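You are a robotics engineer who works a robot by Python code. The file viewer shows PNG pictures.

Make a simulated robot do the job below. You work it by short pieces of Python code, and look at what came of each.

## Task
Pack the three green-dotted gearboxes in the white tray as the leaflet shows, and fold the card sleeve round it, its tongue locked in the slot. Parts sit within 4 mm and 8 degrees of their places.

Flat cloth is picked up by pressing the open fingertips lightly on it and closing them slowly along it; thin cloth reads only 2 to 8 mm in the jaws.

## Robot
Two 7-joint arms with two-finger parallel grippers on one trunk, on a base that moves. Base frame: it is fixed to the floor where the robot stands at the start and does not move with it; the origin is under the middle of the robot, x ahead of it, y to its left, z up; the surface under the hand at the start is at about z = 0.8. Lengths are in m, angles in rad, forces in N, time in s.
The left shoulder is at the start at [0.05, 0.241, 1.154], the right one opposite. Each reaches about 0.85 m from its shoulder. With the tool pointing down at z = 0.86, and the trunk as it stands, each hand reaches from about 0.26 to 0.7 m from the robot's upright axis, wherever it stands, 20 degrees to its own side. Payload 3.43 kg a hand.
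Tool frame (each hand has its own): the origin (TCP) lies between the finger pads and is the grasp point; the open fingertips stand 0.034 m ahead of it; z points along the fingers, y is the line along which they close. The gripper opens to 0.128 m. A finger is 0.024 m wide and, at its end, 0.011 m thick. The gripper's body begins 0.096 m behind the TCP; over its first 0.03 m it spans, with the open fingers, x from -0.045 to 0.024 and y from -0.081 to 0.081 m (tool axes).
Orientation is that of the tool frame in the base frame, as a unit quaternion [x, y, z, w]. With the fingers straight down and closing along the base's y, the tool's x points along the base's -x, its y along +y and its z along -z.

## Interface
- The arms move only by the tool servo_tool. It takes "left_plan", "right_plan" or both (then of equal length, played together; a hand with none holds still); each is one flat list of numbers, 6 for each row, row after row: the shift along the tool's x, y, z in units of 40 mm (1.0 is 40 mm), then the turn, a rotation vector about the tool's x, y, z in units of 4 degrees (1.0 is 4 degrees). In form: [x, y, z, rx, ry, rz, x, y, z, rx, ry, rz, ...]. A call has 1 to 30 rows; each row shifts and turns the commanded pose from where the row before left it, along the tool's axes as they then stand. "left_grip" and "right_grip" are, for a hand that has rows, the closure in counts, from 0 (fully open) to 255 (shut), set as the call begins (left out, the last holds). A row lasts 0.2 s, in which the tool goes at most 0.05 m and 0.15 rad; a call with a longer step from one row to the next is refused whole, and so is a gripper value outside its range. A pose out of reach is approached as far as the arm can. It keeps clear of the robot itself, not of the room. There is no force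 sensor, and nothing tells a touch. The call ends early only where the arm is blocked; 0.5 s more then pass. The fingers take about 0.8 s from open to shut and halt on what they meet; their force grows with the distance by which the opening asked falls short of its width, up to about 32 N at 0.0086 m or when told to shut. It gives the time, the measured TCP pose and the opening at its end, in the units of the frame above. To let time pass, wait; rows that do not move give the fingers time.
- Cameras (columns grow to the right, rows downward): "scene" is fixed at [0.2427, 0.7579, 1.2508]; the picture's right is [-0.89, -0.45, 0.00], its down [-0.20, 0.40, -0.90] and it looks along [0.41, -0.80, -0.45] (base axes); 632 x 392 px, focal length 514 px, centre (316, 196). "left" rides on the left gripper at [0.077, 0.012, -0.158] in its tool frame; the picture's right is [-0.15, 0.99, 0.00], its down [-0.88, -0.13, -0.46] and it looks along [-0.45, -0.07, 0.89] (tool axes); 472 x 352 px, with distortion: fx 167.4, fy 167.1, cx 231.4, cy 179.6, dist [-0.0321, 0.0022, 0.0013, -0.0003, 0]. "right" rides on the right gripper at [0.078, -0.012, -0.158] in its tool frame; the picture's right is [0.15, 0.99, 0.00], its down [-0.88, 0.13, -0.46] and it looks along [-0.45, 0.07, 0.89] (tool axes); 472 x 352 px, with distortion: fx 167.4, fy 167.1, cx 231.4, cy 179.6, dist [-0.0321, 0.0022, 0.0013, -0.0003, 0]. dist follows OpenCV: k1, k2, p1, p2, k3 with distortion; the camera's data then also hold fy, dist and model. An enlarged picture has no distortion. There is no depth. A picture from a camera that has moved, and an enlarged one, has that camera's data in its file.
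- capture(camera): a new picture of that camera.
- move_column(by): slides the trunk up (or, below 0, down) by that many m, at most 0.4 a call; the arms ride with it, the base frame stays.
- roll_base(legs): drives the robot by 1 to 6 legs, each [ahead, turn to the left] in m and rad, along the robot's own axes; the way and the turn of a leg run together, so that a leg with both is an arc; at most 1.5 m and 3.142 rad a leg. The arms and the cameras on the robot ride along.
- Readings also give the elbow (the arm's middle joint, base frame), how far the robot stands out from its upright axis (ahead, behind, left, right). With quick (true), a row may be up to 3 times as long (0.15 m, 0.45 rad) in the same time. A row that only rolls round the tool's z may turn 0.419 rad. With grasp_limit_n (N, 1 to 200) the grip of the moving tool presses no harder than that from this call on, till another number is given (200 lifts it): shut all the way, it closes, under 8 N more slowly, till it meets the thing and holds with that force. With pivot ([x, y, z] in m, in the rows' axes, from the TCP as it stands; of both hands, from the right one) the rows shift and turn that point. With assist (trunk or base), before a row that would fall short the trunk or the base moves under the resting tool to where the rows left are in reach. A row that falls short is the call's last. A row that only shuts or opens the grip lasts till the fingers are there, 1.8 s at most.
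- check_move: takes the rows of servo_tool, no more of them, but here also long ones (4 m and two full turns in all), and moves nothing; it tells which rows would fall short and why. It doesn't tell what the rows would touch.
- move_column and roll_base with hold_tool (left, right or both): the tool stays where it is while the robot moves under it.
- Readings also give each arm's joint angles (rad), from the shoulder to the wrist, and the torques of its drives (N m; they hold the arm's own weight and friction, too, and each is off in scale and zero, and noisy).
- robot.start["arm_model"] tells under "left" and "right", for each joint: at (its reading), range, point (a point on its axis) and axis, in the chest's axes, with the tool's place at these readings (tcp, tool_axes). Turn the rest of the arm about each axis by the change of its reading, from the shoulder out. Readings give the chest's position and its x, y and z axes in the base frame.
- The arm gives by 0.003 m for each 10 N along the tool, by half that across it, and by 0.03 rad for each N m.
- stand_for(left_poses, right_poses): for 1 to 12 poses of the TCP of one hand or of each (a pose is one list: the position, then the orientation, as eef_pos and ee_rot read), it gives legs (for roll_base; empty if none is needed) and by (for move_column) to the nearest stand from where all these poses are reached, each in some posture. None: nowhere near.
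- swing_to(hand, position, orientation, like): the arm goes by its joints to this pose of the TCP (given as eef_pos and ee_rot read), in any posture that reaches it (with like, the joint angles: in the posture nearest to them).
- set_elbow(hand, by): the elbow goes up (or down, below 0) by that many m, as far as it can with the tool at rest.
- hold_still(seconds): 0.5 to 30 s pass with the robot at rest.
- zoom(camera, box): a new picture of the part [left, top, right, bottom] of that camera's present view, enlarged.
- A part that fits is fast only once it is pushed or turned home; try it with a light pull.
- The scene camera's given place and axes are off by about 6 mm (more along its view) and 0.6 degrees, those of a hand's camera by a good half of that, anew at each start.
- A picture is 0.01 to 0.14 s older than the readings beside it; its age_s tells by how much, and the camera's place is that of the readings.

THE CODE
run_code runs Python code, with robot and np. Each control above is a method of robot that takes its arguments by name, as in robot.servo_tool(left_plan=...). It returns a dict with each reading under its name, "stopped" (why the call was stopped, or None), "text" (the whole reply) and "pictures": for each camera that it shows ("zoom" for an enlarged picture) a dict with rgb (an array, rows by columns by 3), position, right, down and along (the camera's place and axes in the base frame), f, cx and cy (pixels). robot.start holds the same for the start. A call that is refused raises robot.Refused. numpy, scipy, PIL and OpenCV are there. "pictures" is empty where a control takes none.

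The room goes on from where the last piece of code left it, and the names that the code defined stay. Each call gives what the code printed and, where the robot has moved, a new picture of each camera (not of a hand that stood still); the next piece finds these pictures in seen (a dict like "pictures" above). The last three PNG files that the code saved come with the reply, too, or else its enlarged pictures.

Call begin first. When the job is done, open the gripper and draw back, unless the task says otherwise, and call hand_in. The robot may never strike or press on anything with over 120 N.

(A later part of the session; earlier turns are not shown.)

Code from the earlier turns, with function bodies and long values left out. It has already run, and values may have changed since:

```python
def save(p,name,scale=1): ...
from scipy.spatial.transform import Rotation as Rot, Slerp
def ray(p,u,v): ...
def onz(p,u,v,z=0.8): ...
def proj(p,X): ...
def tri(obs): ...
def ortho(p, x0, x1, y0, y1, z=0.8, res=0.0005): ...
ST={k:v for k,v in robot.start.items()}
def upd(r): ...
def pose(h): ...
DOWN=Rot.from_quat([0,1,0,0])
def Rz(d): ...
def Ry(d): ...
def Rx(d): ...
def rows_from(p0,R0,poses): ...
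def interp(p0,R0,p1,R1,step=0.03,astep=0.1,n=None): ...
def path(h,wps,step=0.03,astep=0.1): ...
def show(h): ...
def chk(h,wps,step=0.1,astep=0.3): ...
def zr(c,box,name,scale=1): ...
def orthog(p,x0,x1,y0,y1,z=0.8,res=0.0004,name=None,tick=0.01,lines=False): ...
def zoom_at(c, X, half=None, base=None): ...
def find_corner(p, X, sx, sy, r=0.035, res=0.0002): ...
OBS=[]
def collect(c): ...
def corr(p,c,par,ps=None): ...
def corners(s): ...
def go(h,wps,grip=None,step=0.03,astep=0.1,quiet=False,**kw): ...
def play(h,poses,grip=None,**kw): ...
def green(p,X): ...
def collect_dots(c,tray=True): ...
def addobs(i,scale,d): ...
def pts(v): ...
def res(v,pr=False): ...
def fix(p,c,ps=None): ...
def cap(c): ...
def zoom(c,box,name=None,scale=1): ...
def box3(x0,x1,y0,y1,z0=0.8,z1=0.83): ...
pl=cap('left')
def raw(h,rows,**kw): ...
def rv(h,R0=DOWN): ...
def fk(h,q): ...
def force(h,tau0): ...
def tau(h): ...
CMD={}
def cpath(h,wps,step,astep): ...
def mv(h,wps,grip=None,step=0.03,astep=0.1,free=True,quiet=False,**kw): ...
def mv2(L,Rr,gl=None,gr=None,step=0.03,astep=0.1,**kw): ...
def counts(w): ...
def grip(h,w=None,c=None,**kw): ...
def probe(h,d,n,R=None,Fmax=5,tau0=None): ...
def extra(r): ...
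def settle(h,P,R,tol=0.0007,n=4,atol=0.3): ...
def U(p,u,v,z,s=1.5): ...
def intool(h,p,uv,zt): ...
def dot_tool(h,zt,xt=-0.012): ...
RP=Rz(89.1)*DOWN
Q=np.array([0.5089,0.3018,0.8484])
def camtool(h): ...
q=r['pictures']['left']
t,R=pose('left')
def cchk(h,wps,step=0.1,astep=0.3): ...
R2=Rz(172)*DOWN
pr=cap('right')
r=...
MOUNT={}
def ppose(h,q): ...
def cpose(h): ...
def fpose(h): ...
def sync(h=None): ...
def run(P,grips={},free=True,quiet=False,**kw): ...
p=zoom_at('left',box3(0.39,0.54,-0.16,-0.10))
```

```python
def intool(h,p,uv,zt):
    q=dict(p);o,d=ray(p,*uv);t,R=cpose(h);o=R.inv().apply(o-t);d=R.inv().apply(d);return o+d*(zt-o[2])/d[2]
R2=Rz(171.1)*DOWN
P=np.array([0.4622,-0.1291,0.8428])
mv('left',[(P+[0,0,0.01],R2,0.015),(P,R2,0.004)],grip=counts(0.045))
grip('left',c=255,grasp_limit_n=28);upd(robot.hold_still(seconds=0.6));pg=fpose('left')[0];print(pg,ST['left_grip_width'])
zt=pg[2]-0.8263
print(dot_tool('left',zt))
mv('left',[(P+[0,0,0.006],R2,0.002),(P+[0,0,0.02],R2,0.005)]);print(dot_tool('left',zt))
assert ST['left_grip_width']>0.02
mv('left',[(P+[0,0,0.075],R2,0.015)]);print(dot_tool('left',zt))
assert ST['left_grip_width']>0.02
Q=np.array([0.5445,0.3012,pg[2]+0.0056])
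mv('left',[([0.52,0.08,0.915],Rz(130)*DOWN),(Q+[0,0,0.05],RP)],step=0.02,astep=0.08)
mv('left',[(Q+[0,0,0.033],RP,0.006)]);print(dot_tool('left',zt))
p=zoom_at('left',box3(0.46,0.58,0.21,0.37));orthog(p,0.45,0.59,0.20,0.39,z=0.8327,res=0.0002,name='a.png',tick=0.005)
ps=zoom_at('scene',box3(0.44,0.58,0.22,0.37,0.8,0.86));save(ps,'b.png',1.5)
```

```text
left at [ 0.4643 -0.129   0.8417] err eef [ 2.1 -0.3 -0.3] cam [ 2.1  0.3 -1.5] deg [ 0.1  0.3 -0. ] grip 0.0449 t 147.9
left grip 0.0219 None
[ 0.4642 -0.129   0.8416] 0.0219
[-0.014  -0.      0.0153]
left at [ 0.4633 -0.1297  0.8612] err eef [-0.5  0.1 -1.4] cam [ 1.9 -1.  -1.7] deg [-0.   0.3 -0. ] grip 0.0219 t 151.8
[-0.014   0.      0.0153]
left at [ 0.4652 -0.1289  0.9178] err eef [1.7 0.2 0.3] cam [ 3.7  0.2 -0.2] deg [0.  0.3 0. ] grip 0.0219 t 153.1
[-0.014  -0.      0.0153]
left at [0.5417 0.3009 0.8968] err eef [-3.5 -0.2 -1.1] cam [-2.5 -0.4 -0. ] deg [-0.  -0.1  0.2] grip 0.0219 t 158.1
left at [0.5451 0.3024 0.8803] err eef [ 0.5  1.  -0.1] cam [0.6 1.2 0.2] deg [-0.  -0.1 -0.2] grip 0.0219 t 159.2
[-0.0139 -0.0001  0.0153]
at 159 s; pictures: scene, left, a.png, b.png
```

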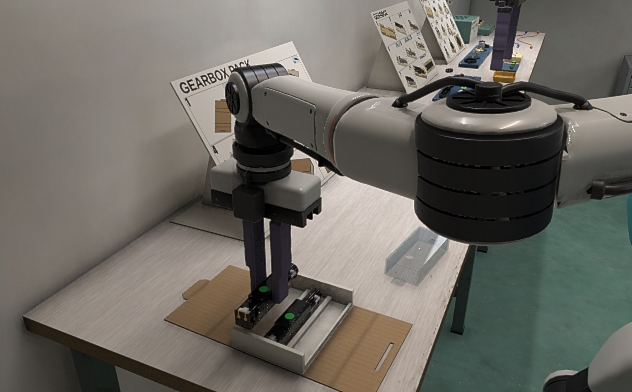

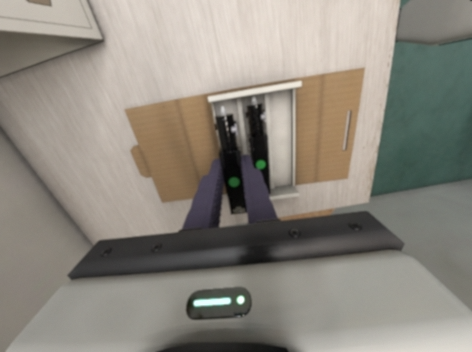

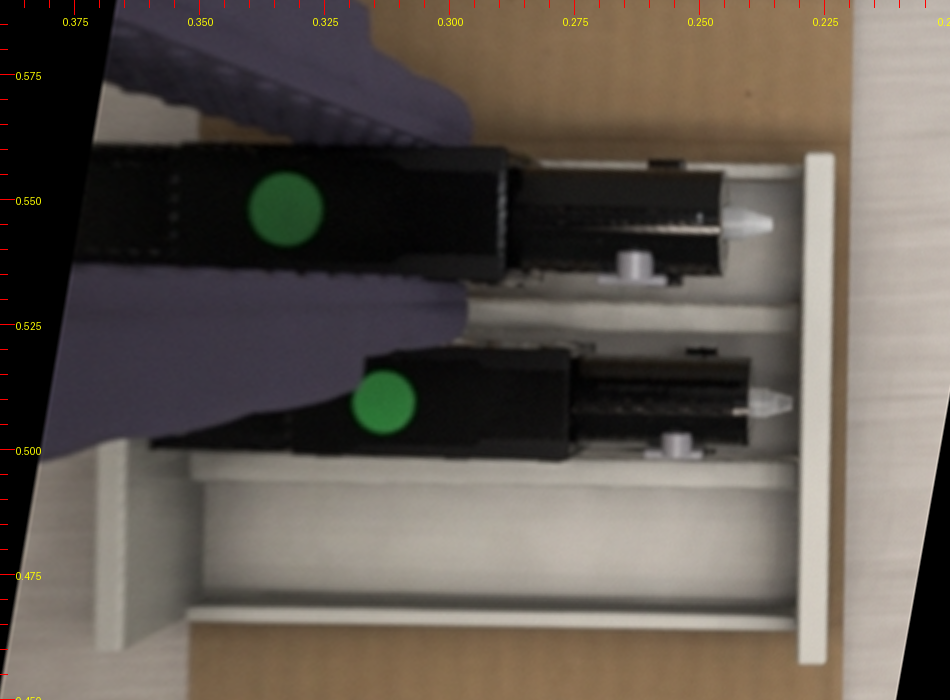

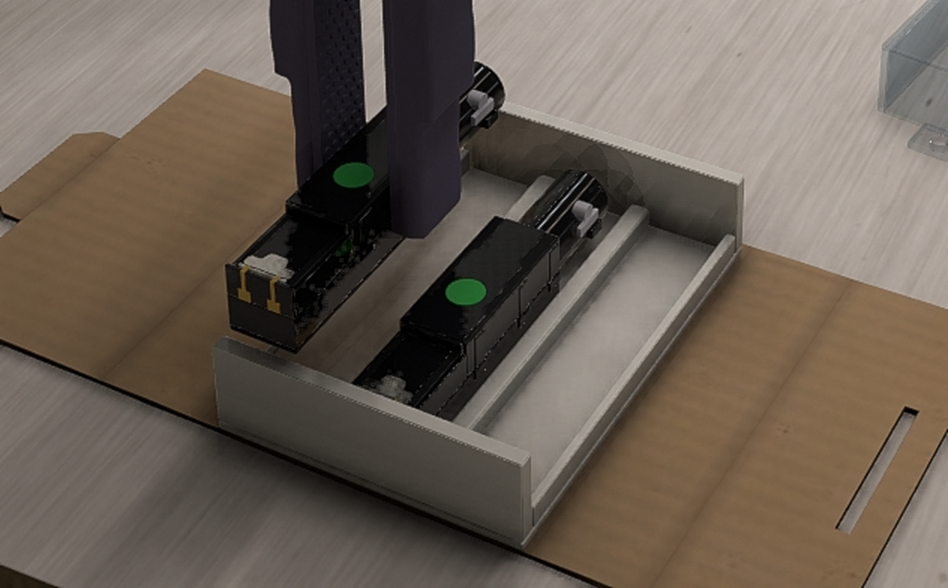

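```python
Q=np.array([0.545,0.2995,pg[2]+0.0058])
mv('left',[(Q+[0,0,0.031],RP,0.002)])
t0=tau('left')
mv('left',[(Q+[0,0,0.021],RP,0.003)],free=False);print(force('left',t0))
p=zoom_at('left',box3(0.46,0.58,0.21,0.37));orthog(p,0.45,0.59,0.20,0.39,z=0.8327,res=0.0002,name='a.png',tick=0.005)
ps=zoom_at('scene',box3(0.48,0.58,0.26,0.37,0.8,0.86));save(ps,'b.png',1.5)
```

```text
left at [0.5453 0.2986 0.8767] err eef [-0.5  0.3 -1.7] cam [ 0.7 -1.6 -1.6] deg [-0.  -0.1 -0.1] grip 0.0219 t 159.9
left at [0.5454 0.2987 0.8687] err eef [-0.2 -0.5  0. ] cam [ 0.7 -0.9  0.5] deg [-0.1 -0.1 -0.1] grip 0.0219 t 161.2
[-0.2018 -0.3191  0.8194]
at 161 s; pictures: scene, left, a.png, b.png
```

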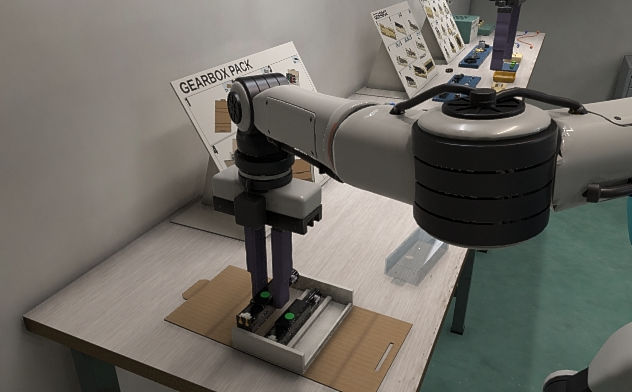

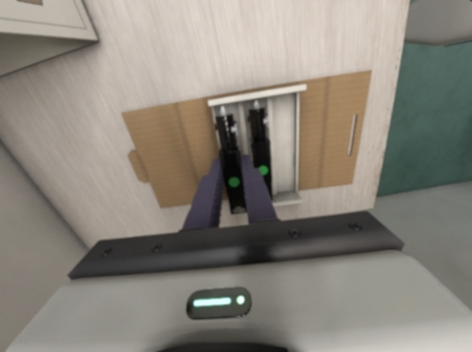

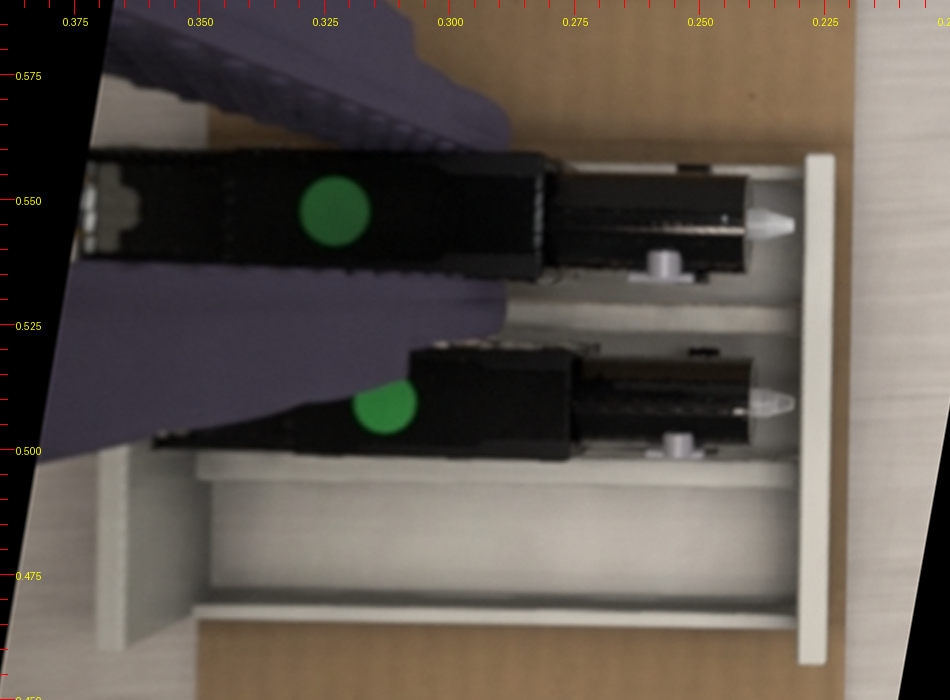

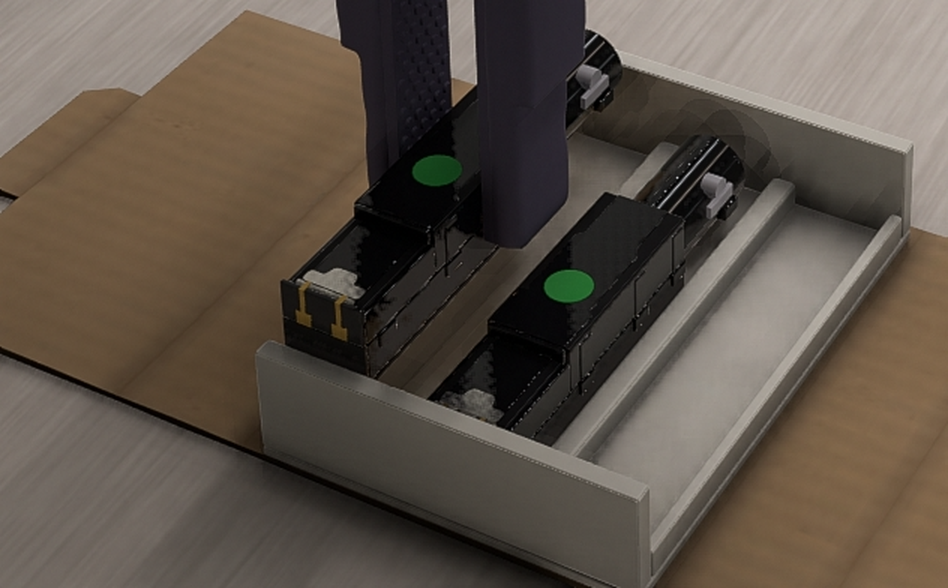

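```python
Q[1]+=0.0005
mv('left',[(Q+[0,0,0.012],RP,0.003)],free=False);F=force('left',t0);print(F);assert F[2]<2.5
mv('left',[(Q+[0,0,0.003],RP,0.002)],free=False);F=force('left',t0);print(F);assert F[2]<2.5
probe('left',[0,0,-0.001],6,Fmax=2.2,tau0=t0)
p=zoom_at('left',box3(0.46,0.58,0.21,0.37));orthog(p,0.45,0.59,0.20,0.39,z=0.8315,res=0.0002,name='a.png',tick=0.005)
print(fpose('left')[0])
```

```text
left at [0.5452 0.2983 0.8594] err eef [-1.   0.  -0.3] cam [ 0.9 -2.6  0.1] deg [-0.  -0.1 -0.1] grip 0.0219 t 162.2
[-0.1406 -0.4188 -0.1676]
left at [0.5456 0.299  0.8556] err eef [-0.1 -1.5  5.9] cam [ 1.  -0.7  4.8] deg [ 0.3 -0.3 -0.1] grip 0.0219 t 163.4
[-1.9611  0.5374  7.0675]
Traceback (most recent call last):
  File "code43", line 4, in <module>
    mv('left',[(Q+[0,0,0.003],RP,0.002)],free=False);F=force('left',t0);print(F);assert F[2]<2.5
                                                                                        ^^^^^^^^
AssertionError
at 163 s; pictures: scene, left
```

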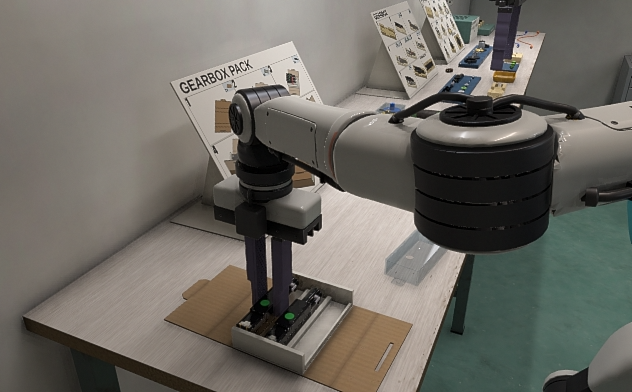

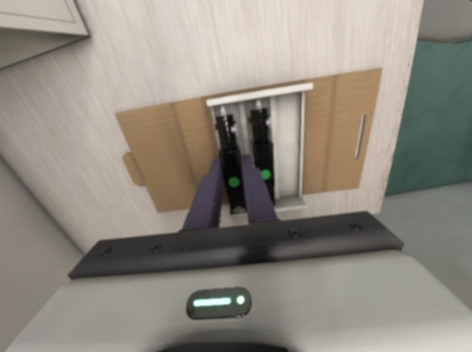

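```python
mv('left',[(Q+[0,0,0.0105],RP,0.003)],free=False);print(force('left',t0))
p=zoom_at('left',box3(0.48,0.58,0.21,0.37));orthog(p,0.48,0.59,0.20,0.39,z=0.815,res=0.00018,name='a.png',tick=0.005);print(p['position'])
ps=zoom_at('scene',box3(0.48,0.58,0.26,0.37,0.8,0.86));save(ps,'b.png',1.5)
```

```text
left at [0.5464 0.2994 0.8587] err eef [ 0.2  0.  -0.3] cam [ 2.  -0.9  1.3] deg [-0.1 -0.1 -0.1] grip 0.0219 t 164.3
[ 0.5274 -0.2056 -1.0391]
[0.5335 0.225  1.0155]
at 164 s; pictures: scene, left, a.png, b.png
```

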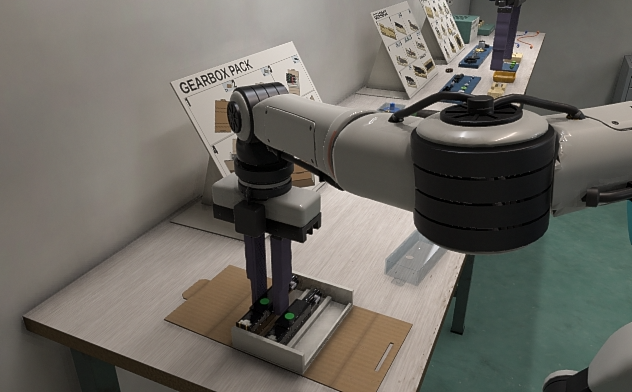

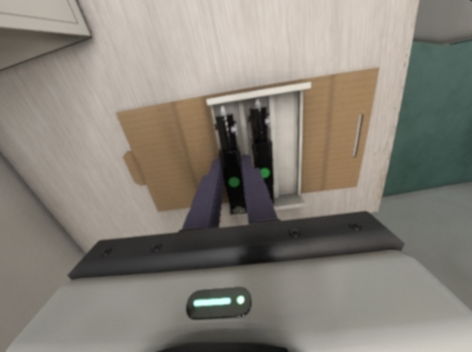

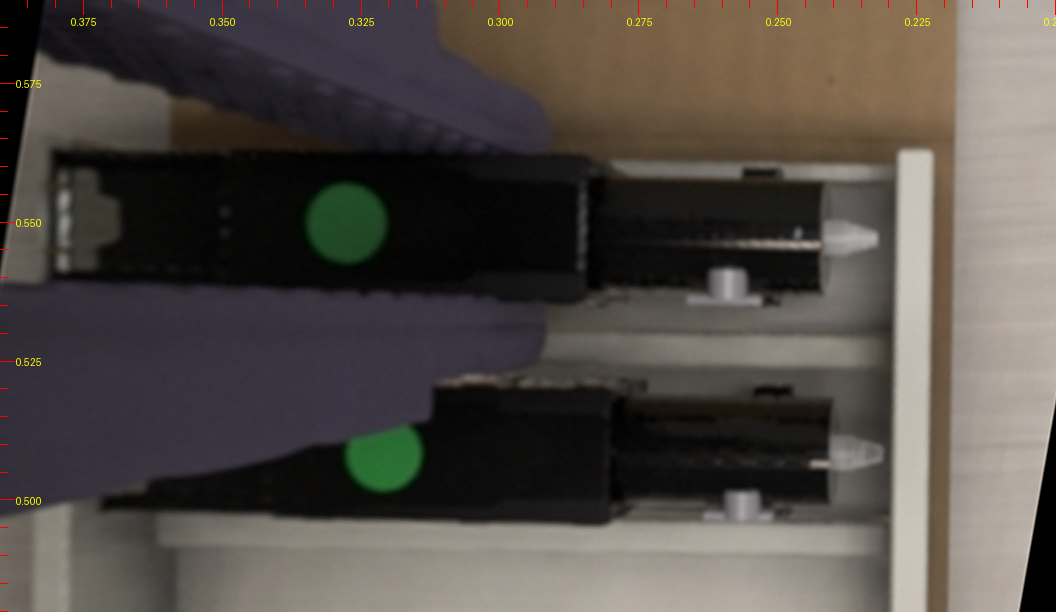

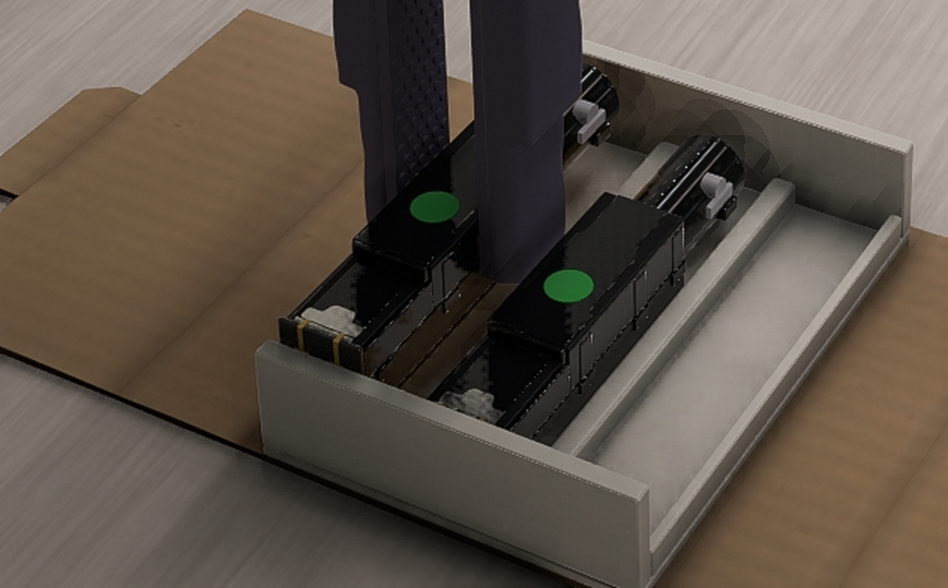

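```python
Q[0]-=0.0022;Q[1]-=0.0004
mv('left',[(Q+[0,0,0.0105],RP,0.001)],free=False);t0=tau('left')
probe('left',[0,0,-0.0015],9,Fmax=2.5,tau0=t0)
p=zoom_at('left',box3(0.48,0.58,0.21,0.37));orthog(p,0.48,0.59,0.20,0.39,z=0.815,res=0.00018,name='a.png',tick=0.005);print(fpose('left')[0])
```

```text
left at [0.5433 0.2989 0.8582] err eef [-0.7  0.3  0.3] cam [ 1.2 -1.3  0.3] deg [ 0.  -0.1 -0.2] grip 0.0219 t 165.1
cmd [0.5428 0.2996 0.8564] err [-1.1 -1.4 -0.3] F [-0.2  0.5 -0.1]
cmd [0.5428 0.2996 0.8549] err [-0.1  0.   0.7] F [-0.8  0.5  0.5]
cmd [0.5428 0.2996 0.8534] err [-1.5 -0.5  1.4] F [-0.3  0.7  0.8]
cmd [0.5428 0.2996 0.8519] err [-1.3  0.   1.2] F [ 0.2  0.6 -0.7]
cmd [0.5428 0.2996 0.8504] err [ 0.4 -1.2  0.8] F [-0.4  0.5  0. ]
cmd [0.5428 0.2996 0.8489] err [-0.5  0.1  1.3] F [-0.2  0.6 -0.2]
cmd [0.5428 0.2996 0.8474] err [0.3 0.1 1.9] F [-0.6  0.4  0.2]
cmd [0.5428 0.2996 0.8459] err [-1.   0.   1.9] F [-0.9  0.3  1.8]
cmd [0.5428 0.2996 0.8444] err [-1.   0.   3.3] F [-1.2  0.9  3.3]
[0.5423 0.2987 0.8468]
at 170 s; pictures: scene, left, a.png
```

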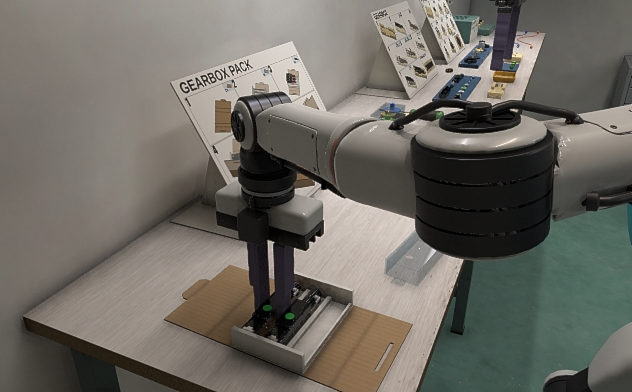

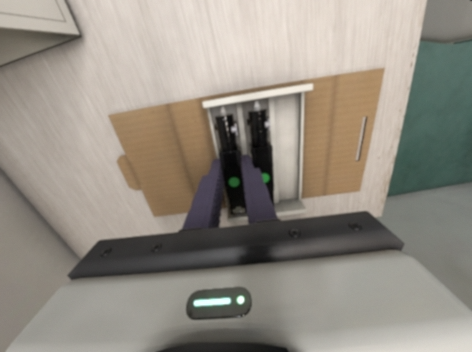

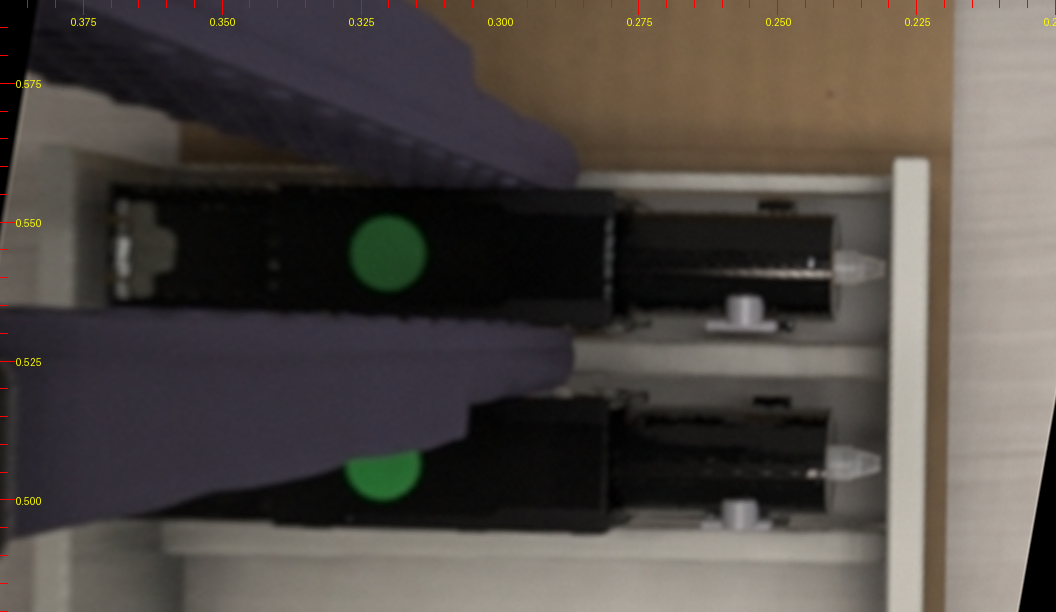

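```python
mv('left',[(Q+[0.0003,0,-0.0008],RP,0.002)],free=False)
grip('left',0.0256)
mv('left',[(Q+[0.0006,0,0.022],RP,0.004),(Q+[0,0,0.07],RP,0.02)],free=False)
mv('left',[([0.51,0.33,0.92],RP)],grip=counts(0.128))
p=zoom_at('left',box3(0.45,0.57,0.21,0.37));orthog(p,0.44,0.58,0.20,0.39,z=0.8315,res=0.0002,name='a.png',tick=0.005)
```

```text
left at [0.5439 0.298  0.8473] err eef [ 0.5 -0.5  0.3] cam [ 0.9 -2.1  0.9] deg [ 0.2 -0.  -0.2] grip 0.0219 t 170.7
left grip 0.0261 None
left at [0.5426 0.2993 0.9177] err eef [-1.  -1.5  0.5] cam [0.2 0.4 0.2] deg [ 0.1 -0.1 -0.2] grip 0.0261 t 174.1
left at [0.5098 0.3292 0.9204] err eef [-0.9 -1.3  1.4] cam [ 0.1 -0.5 -0.1] deg [-0.2 -0.3 -0.1] grip 0.1281 t 175.0
at 175 s; pictures: scene, left, a.png
```

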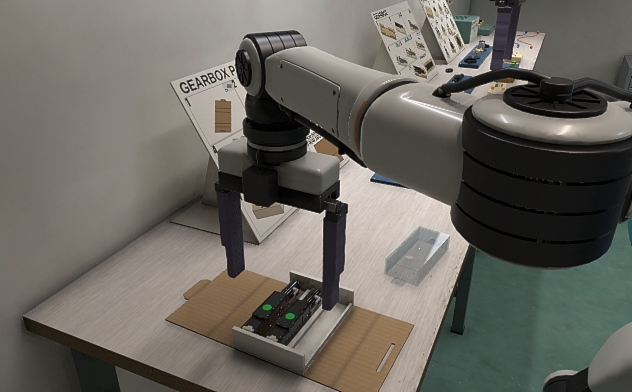

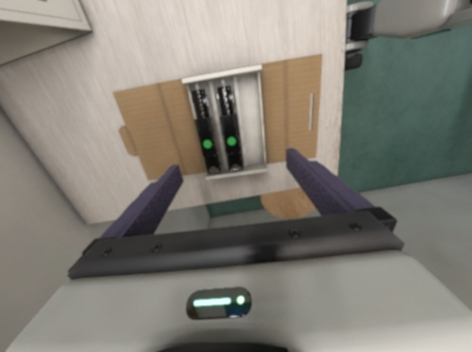

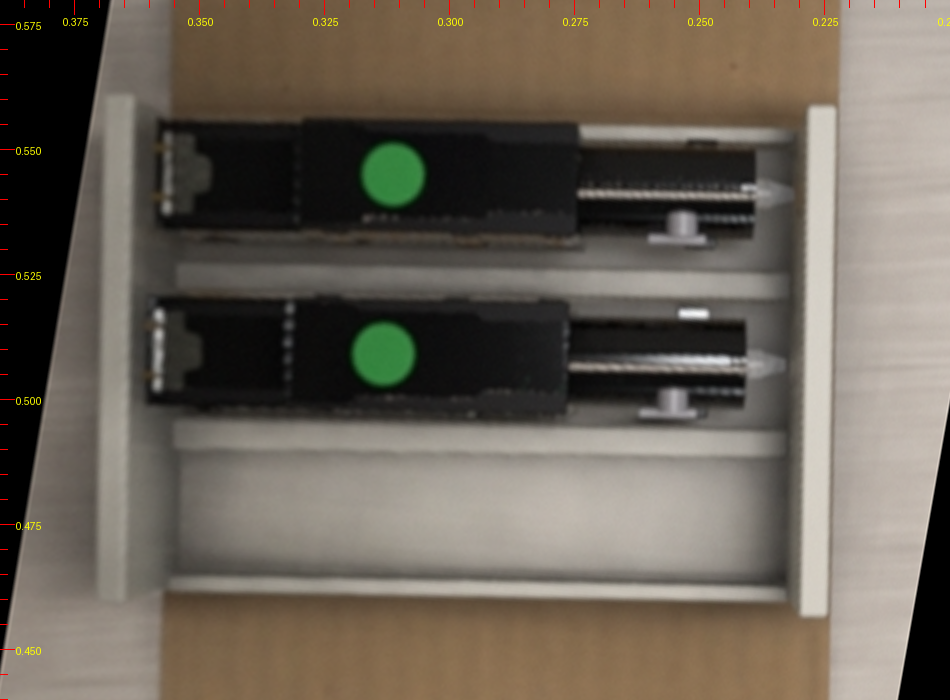

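```python
sync()
mv('left',[([0.45,0.33,1.0],Rz(60)*DOWN),([0.33,0.28,1.06],Rz(30)*DOWN)])
mv('right',[([0.33,-0.28,1.06],Rz(-30)*DOWN)])
print(ST['stands out'],ST['left_elbow'],ST['right_elbow'])
sc=cap('scene')
for n,a in dict(leg1=(458,333,0),leg2=(484,252,0),g3=(351,124,0.826),edge1=(490,200,0.8),edge2=(517,110,0.8)).items():print(n,onz(sc,*a))
p=zoom('scene',[320,90,425,155],'a.png',1.5)
pr=cap('right');orthog(pr,-0.4,0.7,-1.0,0.6,z=0.0,res=0.002,name='b.png',tick=0.05)
```

```text
left at [0.33   0.2814 1.0616] err eef [-1.1  2.4  1.4] cam [0.6 0.9 1.7] deg [0.  0.1 0.1] grip 0.1281 t 178.0
right at [ 0.3278 -0.2775  1.0601] err eef [-2.  3.  0.] cam [-2.2  2.3  0.1] deg [-0.1  0.1 -0.3] grip 0.1278 t 180.0
[0.384, 0.28, 0.584, 0.584] [0.1804, 0.5195, 1.1914] [0.1552, -0.5202, 1.2415]
leg1 [ 0.4367 -0.7576  0.    ]
leg2 [ 0.4568 -1.3568  0.    ]
g3 [ 0.7571 -0.4597  0.826 ]
edge1 [ 0.3466 -0.2159  0.8   ]
edge2 [ 0.3851 -0.8949  0.8   ]
at 180 s; pictures: scene, right, left, a.png, b.png
```

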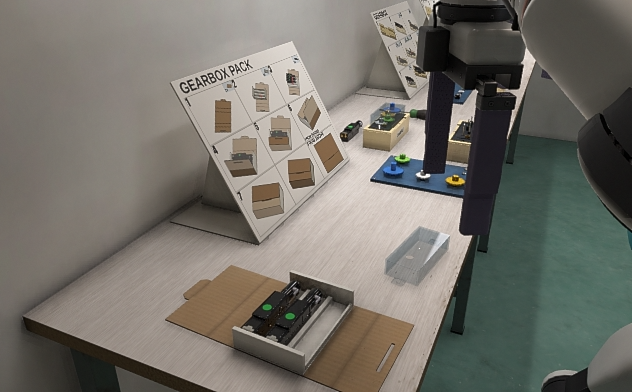

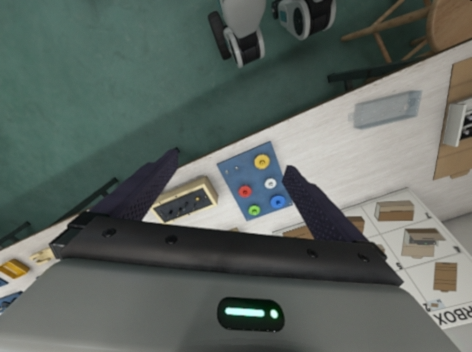

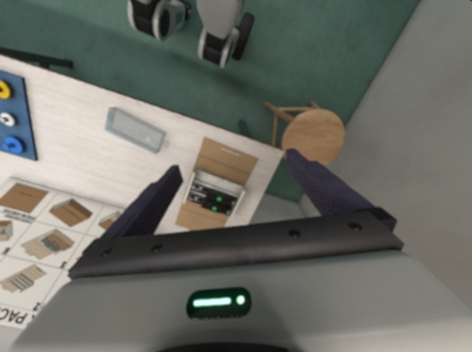

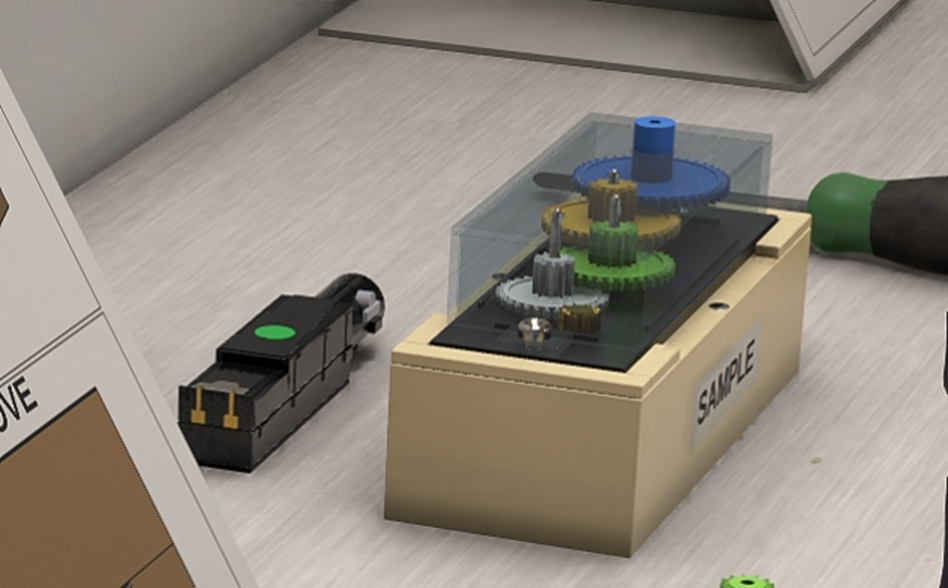

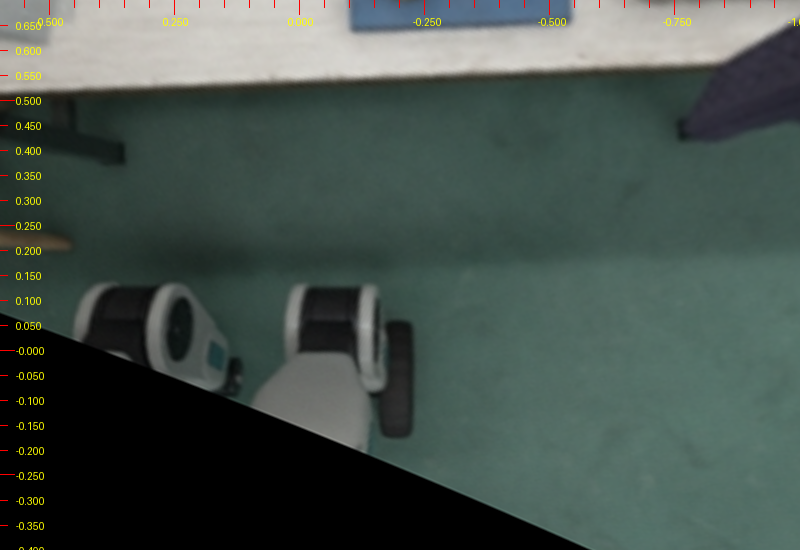

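```python
def roll(legs,**kw):
    r=upd(robot.roll_base(legs=legs,**kw));print(r['stopped'],extra(r),ST['robot x, y, heading'],ST['stands out'],ST['t']);sync();return r
roll([[0,np.radians(-62)],[0.255,0],[0,np.radians(72)]])
show('left');show('right')
R3=Rz(-85)*DOWN
cchk('right',[([0.60,-0.47,1.03],R3),([0.757,-0.472,0.96],R3),([0.757,-0.472,0.843],R3)])
```

```text
None [] [0.1062, -0.2311, 0.086] [0.385, 0.28, 0.584, 0.585] 187.7
left pos [0.4134 0.0809 1.06  ] z [-0.0069  0.002  -1.    ] y [-0.5759  0.8175  0.0056] grip 0.1281 t 187.7
right pos [ 0.4591 -0.4776  1.0602] z [-0.0035  0.0028 -1.    ] y [0.4273 0.9041 0.0011] grip 0.1278 t 187.7
every row is in reach
at 188 s; pictures: scene, right, left
```

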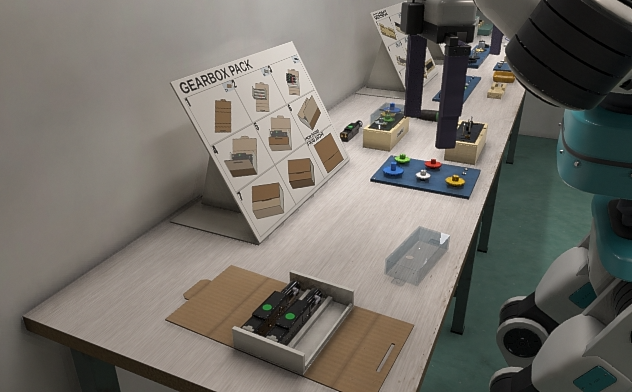

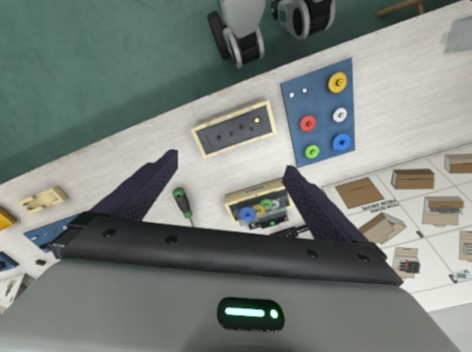

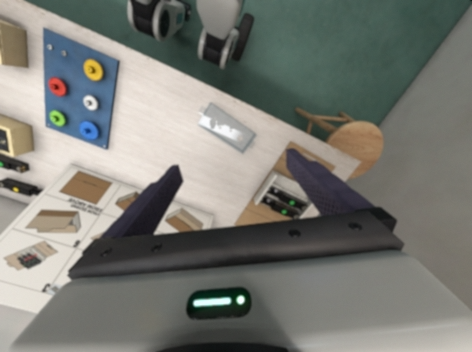

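```python
mv('right',[([0.60,-0.47,1.03],R3),([0.745,-0.472,0.975],R3)],grip=counts(0.06))
p=zoom_at('right',box3(0.62,0.89,-0.58,-0.33));orthog(p,0.60,0.92,-0.60,-0.28,z=0.8263,res=0.0004,name='a.png',tick=0.01)
ps=zoom('scene',[290,20,450,160],'b.png',1.5)
```

```text
right at [ 0.7464 -0.4707  0.9752] err eef [1.6 0.8 0.8] cam [ 1.4  1.6 -0.1] deg [0.1 0.2 0.1] grip 0.0601 t 191.6
at 192 s; pictures: scene, right, a.png, b.png
```

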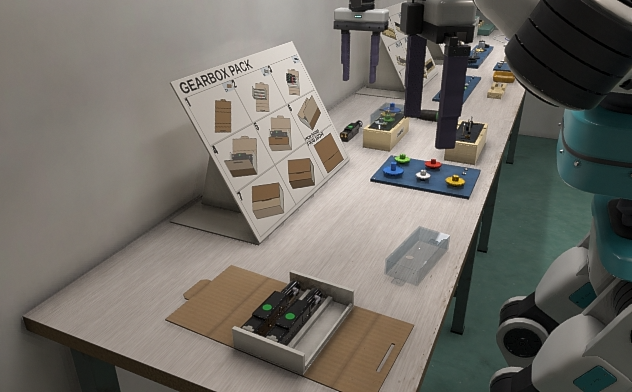

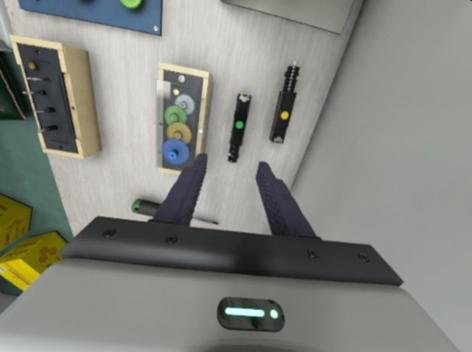

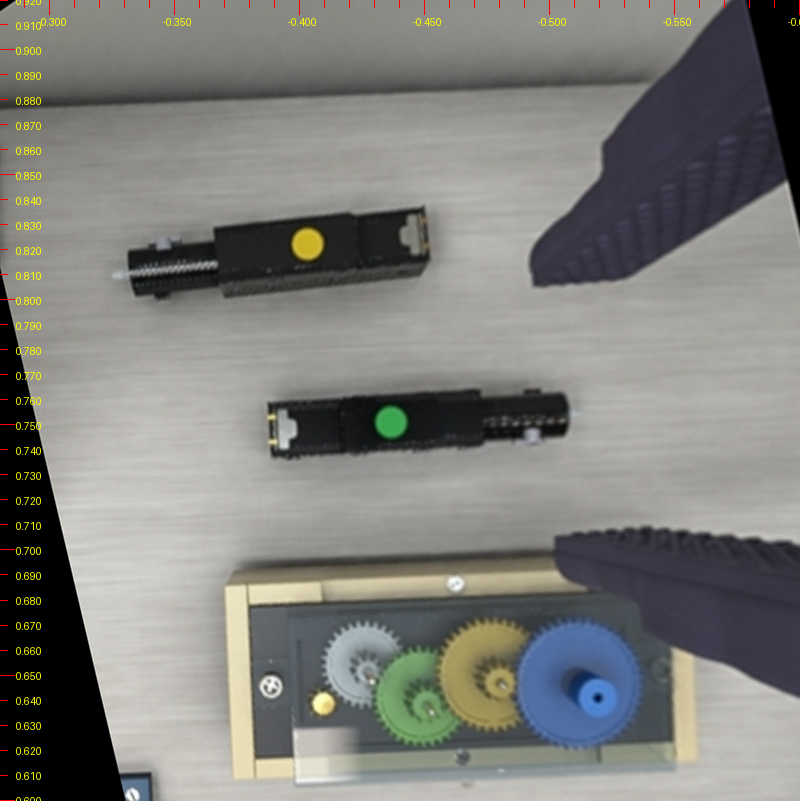

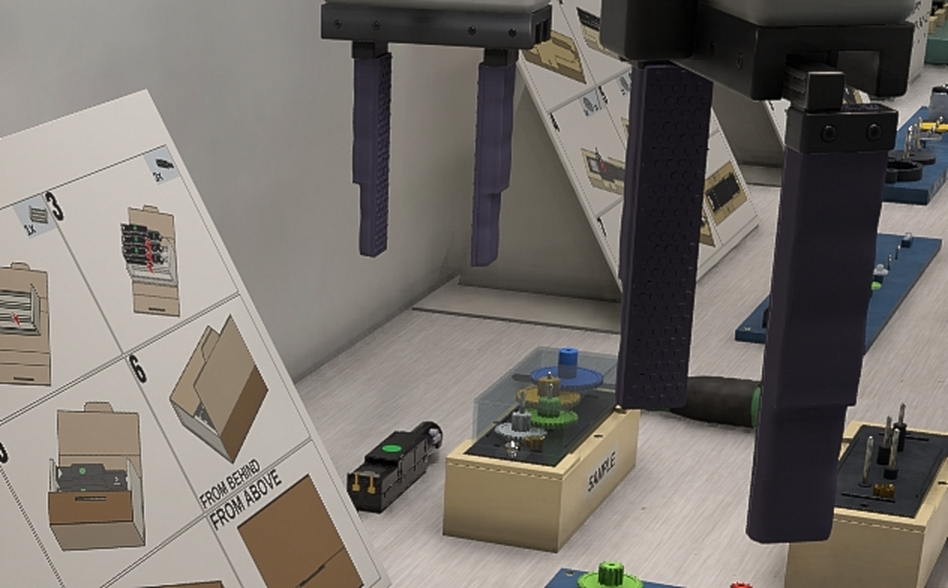

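```python
R3=Rz(-87.1)*DOWN
mv('right',[([0.7516,-0.449,0.94],R3,0.015),([0.7516,-0.449,0.885],R3,0.01)],grip=counts(0.045))
p=zoom_at('right',box3(0.72,0.78,-0.52,-0.38));orthog(p,0.70,0.80,-0.53,-0.37,z=0.8263,res=0.0002,name='a.png',tick=0.005)
print(dot_tool('right',fpose('right')[0][2]-0.8263,0.012))
```

```text
right at [ 0.7512 -0.4494  0.8837] err eef [-0.5 -1.2  0.2] cam [-0.4 -0.  -2.1] deg [ 0.  -0.3  0. ] grip 0.0452 t 193.9
[0.0124 0.     0.0574]
at 194 s; pictures: scene, right, a.png
```

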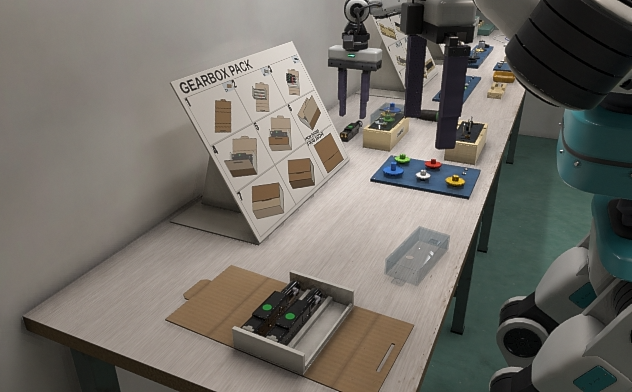

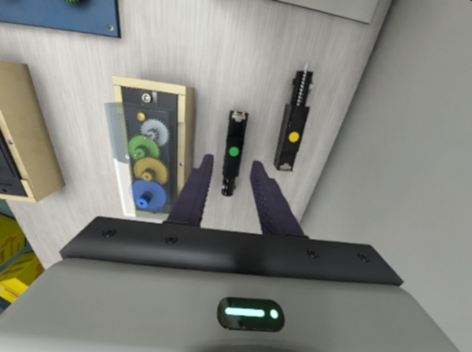

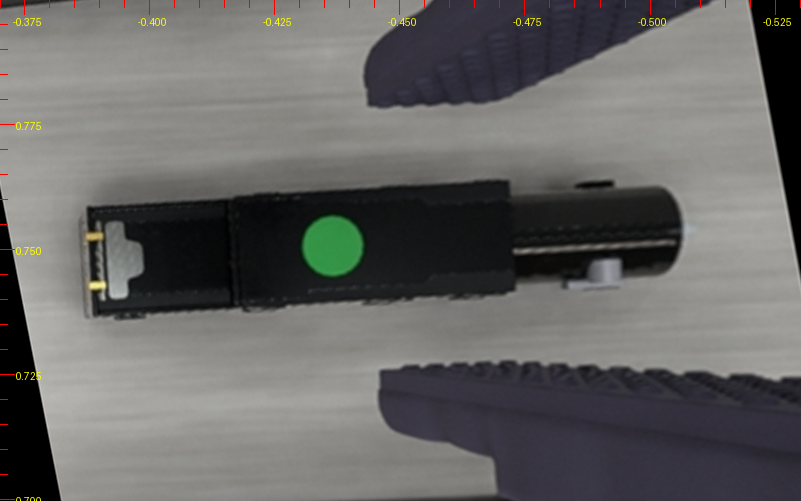

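```python
P=np.array([0.7516,-0.449,0.8432])
mv('right',[(P+[0,0,0.01],R3,0.012),(P,R3,0.004)])
grip('right',c=255,grasp_limit_n=28);upd(robot.hold_still(seconds=0.6));pg=fpose('right')[0];print(pg,ST['right_grip_width'])
zt=pg[2]-0.8263
print(dot_tool('right',zt,0.012))
mv('right',[(P+[0,0,0.006],R3,0.002),(P+[0,0,0.02],R3,0.005)]);print(dot_tool('right',zt,0.012))
assert ST['right_grip_width']>0.02
mv('right',[(P+[0,0,0.14],R3,0.02)]);print(dot_tool('right',zt,0.012))
assert ST['right_grip_width']>0.02
mv('right',[([0.60,-0.45,1.0],R3),([0.50,-0.38,1.0],R3)],step=0.025);print(dot_tool('right',zt,0.012))
```

```text
right at [ 0.7519 -0.4491  0.8429] err eef [ 0.2  0.  -0.9] cam [ 0.3 -0.2  0. ] deg [-0.1  0.  -0.2] grip 0.0452 t 195.6
right grip 0.0218 None
[ 0.7518 -0.4493  0.8429] 0.0218
[ 0.0126 -0.0006  0.0166]
right at [ 0.751  -0.4493  0.8633] err eef [0.5 0.  0. ] cam [-1.2 -0.4  0.1] deg [-0.2 -0.  -0.2] grip 0.0219 t 199.2
[ 0.0126 -0.0006  0.0166]
right at [ 0.7527 -0.4488  0.9836] err eef [ 2.2 -0.1 -0.5] cam [0.5 0.4 0.9] deg [-0.2 -0.  -0.2] grip 0.0219 t 200.8
[ 0.0126 -0.0006  0.0166]
right at [ 0.4986 -0.3819  1.0009] err eef [-0.9 -2.1  1.6] cam [-1.6 -1.7  0.5] deg [ 0.1 -0.1  0.4] grip 0.0219 t 203.7
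[ 0.0126 -0.0006  0.0166]
at 204 s; pictures: scene, right, 487_zoom.png, 493_zoom.png, 499_zoom.png
```

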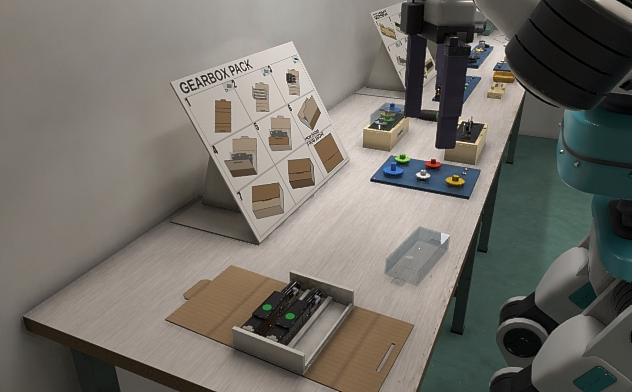

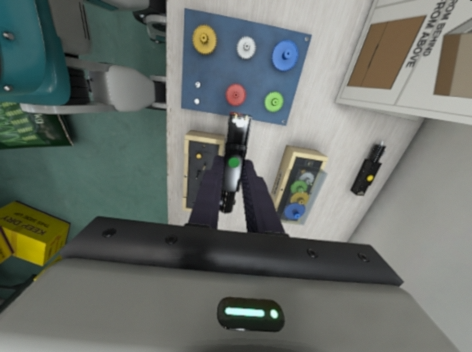

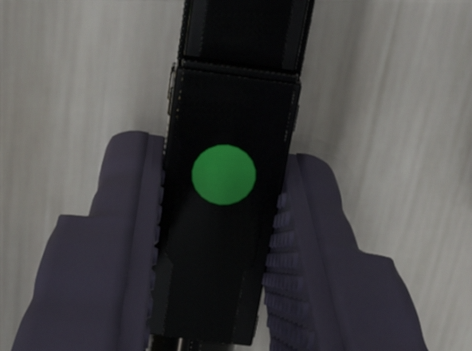

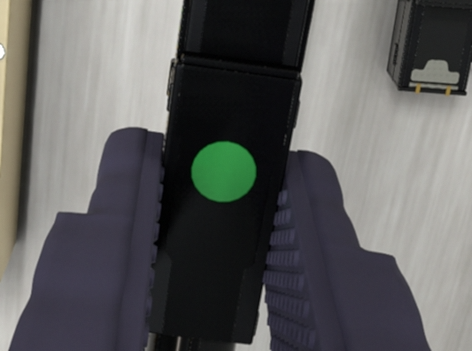

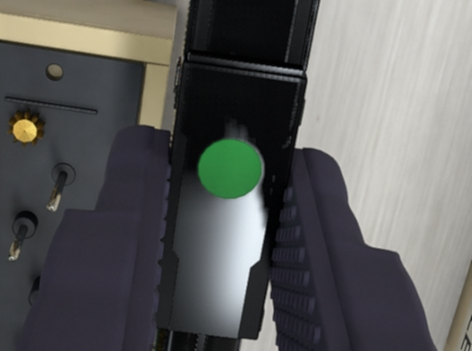

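```python
mv('left',[([0.36,0.22,1.1],Ry(22)*Rz(80)*DOWN)])
pl=cap('left');save(pl,'a.png',2);orthog(pl,-1.3,0.6,-0.9,1.2,z=0.0,res=0.0025,name='b.png',tick=0.1)
```

```text
['left hand out of reach, approached as far as the arm can: row 8 (row 8: joint 3, 6 at its end (1 is at the shoulder); short by 0.004 m and 0.017 rad)']
!! STOP/SHORT None
left pos [0.3659 0.2033 1.0941] z [-0.3267  0.0203 -0.9449] y [-0.908   0.2708  0.3198] grip 0.1281 t 205.7
Traceback (most recent call last):
  File "code52", line 2, in <module>
    mv('left',[([0.36,0.22,1.1],Ry(22)*Rz(80)*DOWN)])
    ~~^^^^^^^^^^^^^^^^^^^^^^^^^^^^^^^^^^^^^^^^^^^^^^^
  File "code20", line 53, in mv
    return run({h:cpath(h,wps,step,astep)},{h:grip},free,quiet,**kw)
  File "code40", line 32, in run
    raise RuntimeError('short')
RuntimeError: short
at 206 s; pictures: scene, left
```

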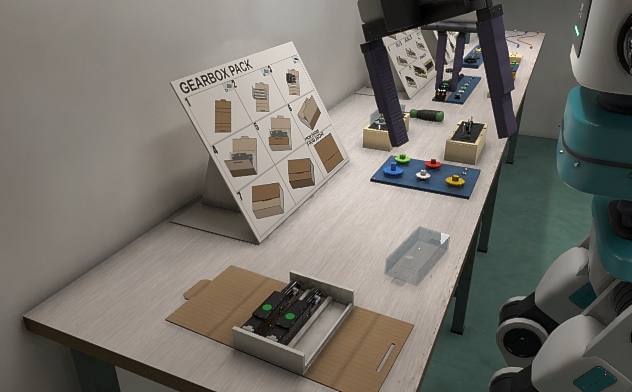

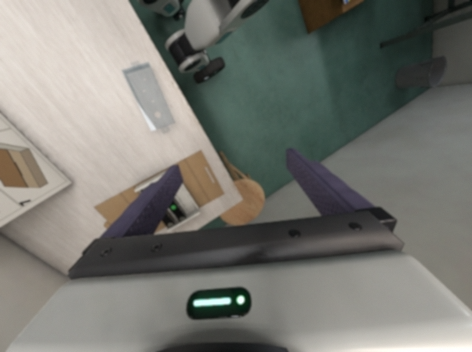

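```python
pl=cap('left');save(pl,'a.png',2);orthog(pl,-1.3,0.6,-0.9,1.2,z=0.0,res=0.0025,name='b.png',tick=0.1)
```

```text
at 206 s; pictures: a.png, b.png
```

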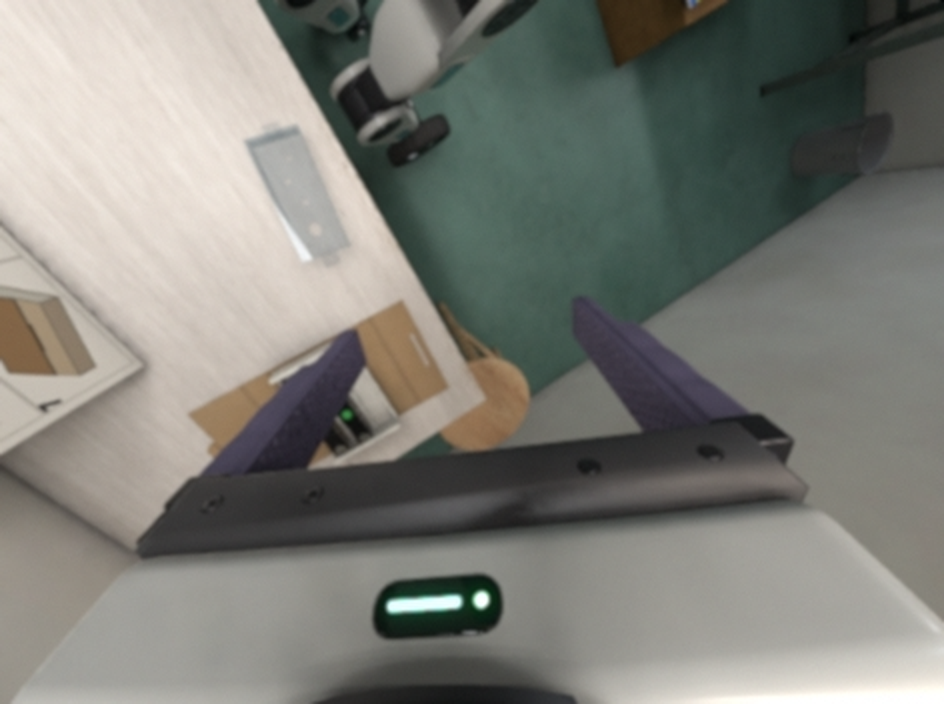

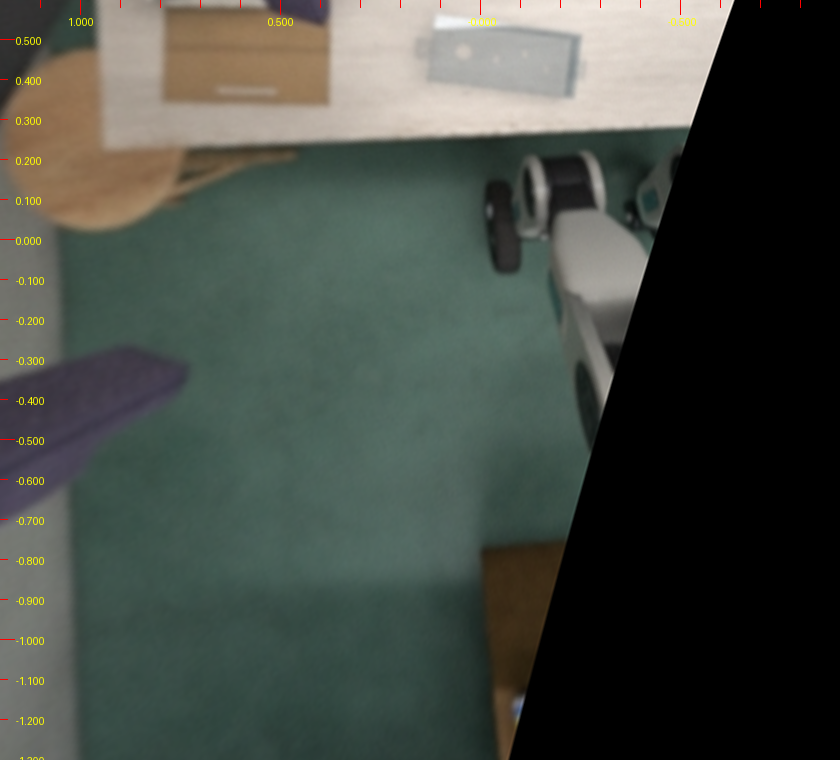

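```python
mv('left',[([0.44,0.16,1.08],Rz(60)*DOWN)])
roll([[-0.15,0]])
x,y,th=ST['robot x, y, heading']
d=np.array([-0.03,0.21])-[x,y];a=np.arctan2(d[1],d[0])
roll([[0,a-th],[np.linalg.norm(d),0]])
x,y,th=ST['robot x, y, heading']
roll([[0,np.radians(8)-th]])
show('left');show('right');print(dot_tool('right',zt,0.012))
```

```text
left at [0.442  0.1576 1.0799] err eef [ 0.  -1.3  0.7] cam [ 3.  -3.1 -0.5] deg [-0.2  0.1 -0.2] grip 0.1281 t 207.3
None [] [-0.0404, -0.2423, 0.086] [0.441, 0.28, 0.596, 0.52] 209.0
None [] [-0.0518, 0.2081, 1.614] [0.441, 0.28, 0.596, 0.52] 215.6
None [] [-0.0536, 0.209, 0.097] [0.441, 0.28, 0.596, 0.52] 219.6
left pos [0.2721 0.6002 1.0803] z [-0.0035 -0.002  -1.    ] y [-0.8705  0.4922  0.002 ] grip 0.1281 t 219.6
right pos [0.3374 0.0608 1.0001] z [ 0.0014  0.0015 -1.    ] y [0.9976 0.0693 0.0015] grip 0.0219 t 219.6
[ 0.0126 -0.0006  0.0166]
at 220 s; pictures: scene, right, left, 519_zoom.png
```

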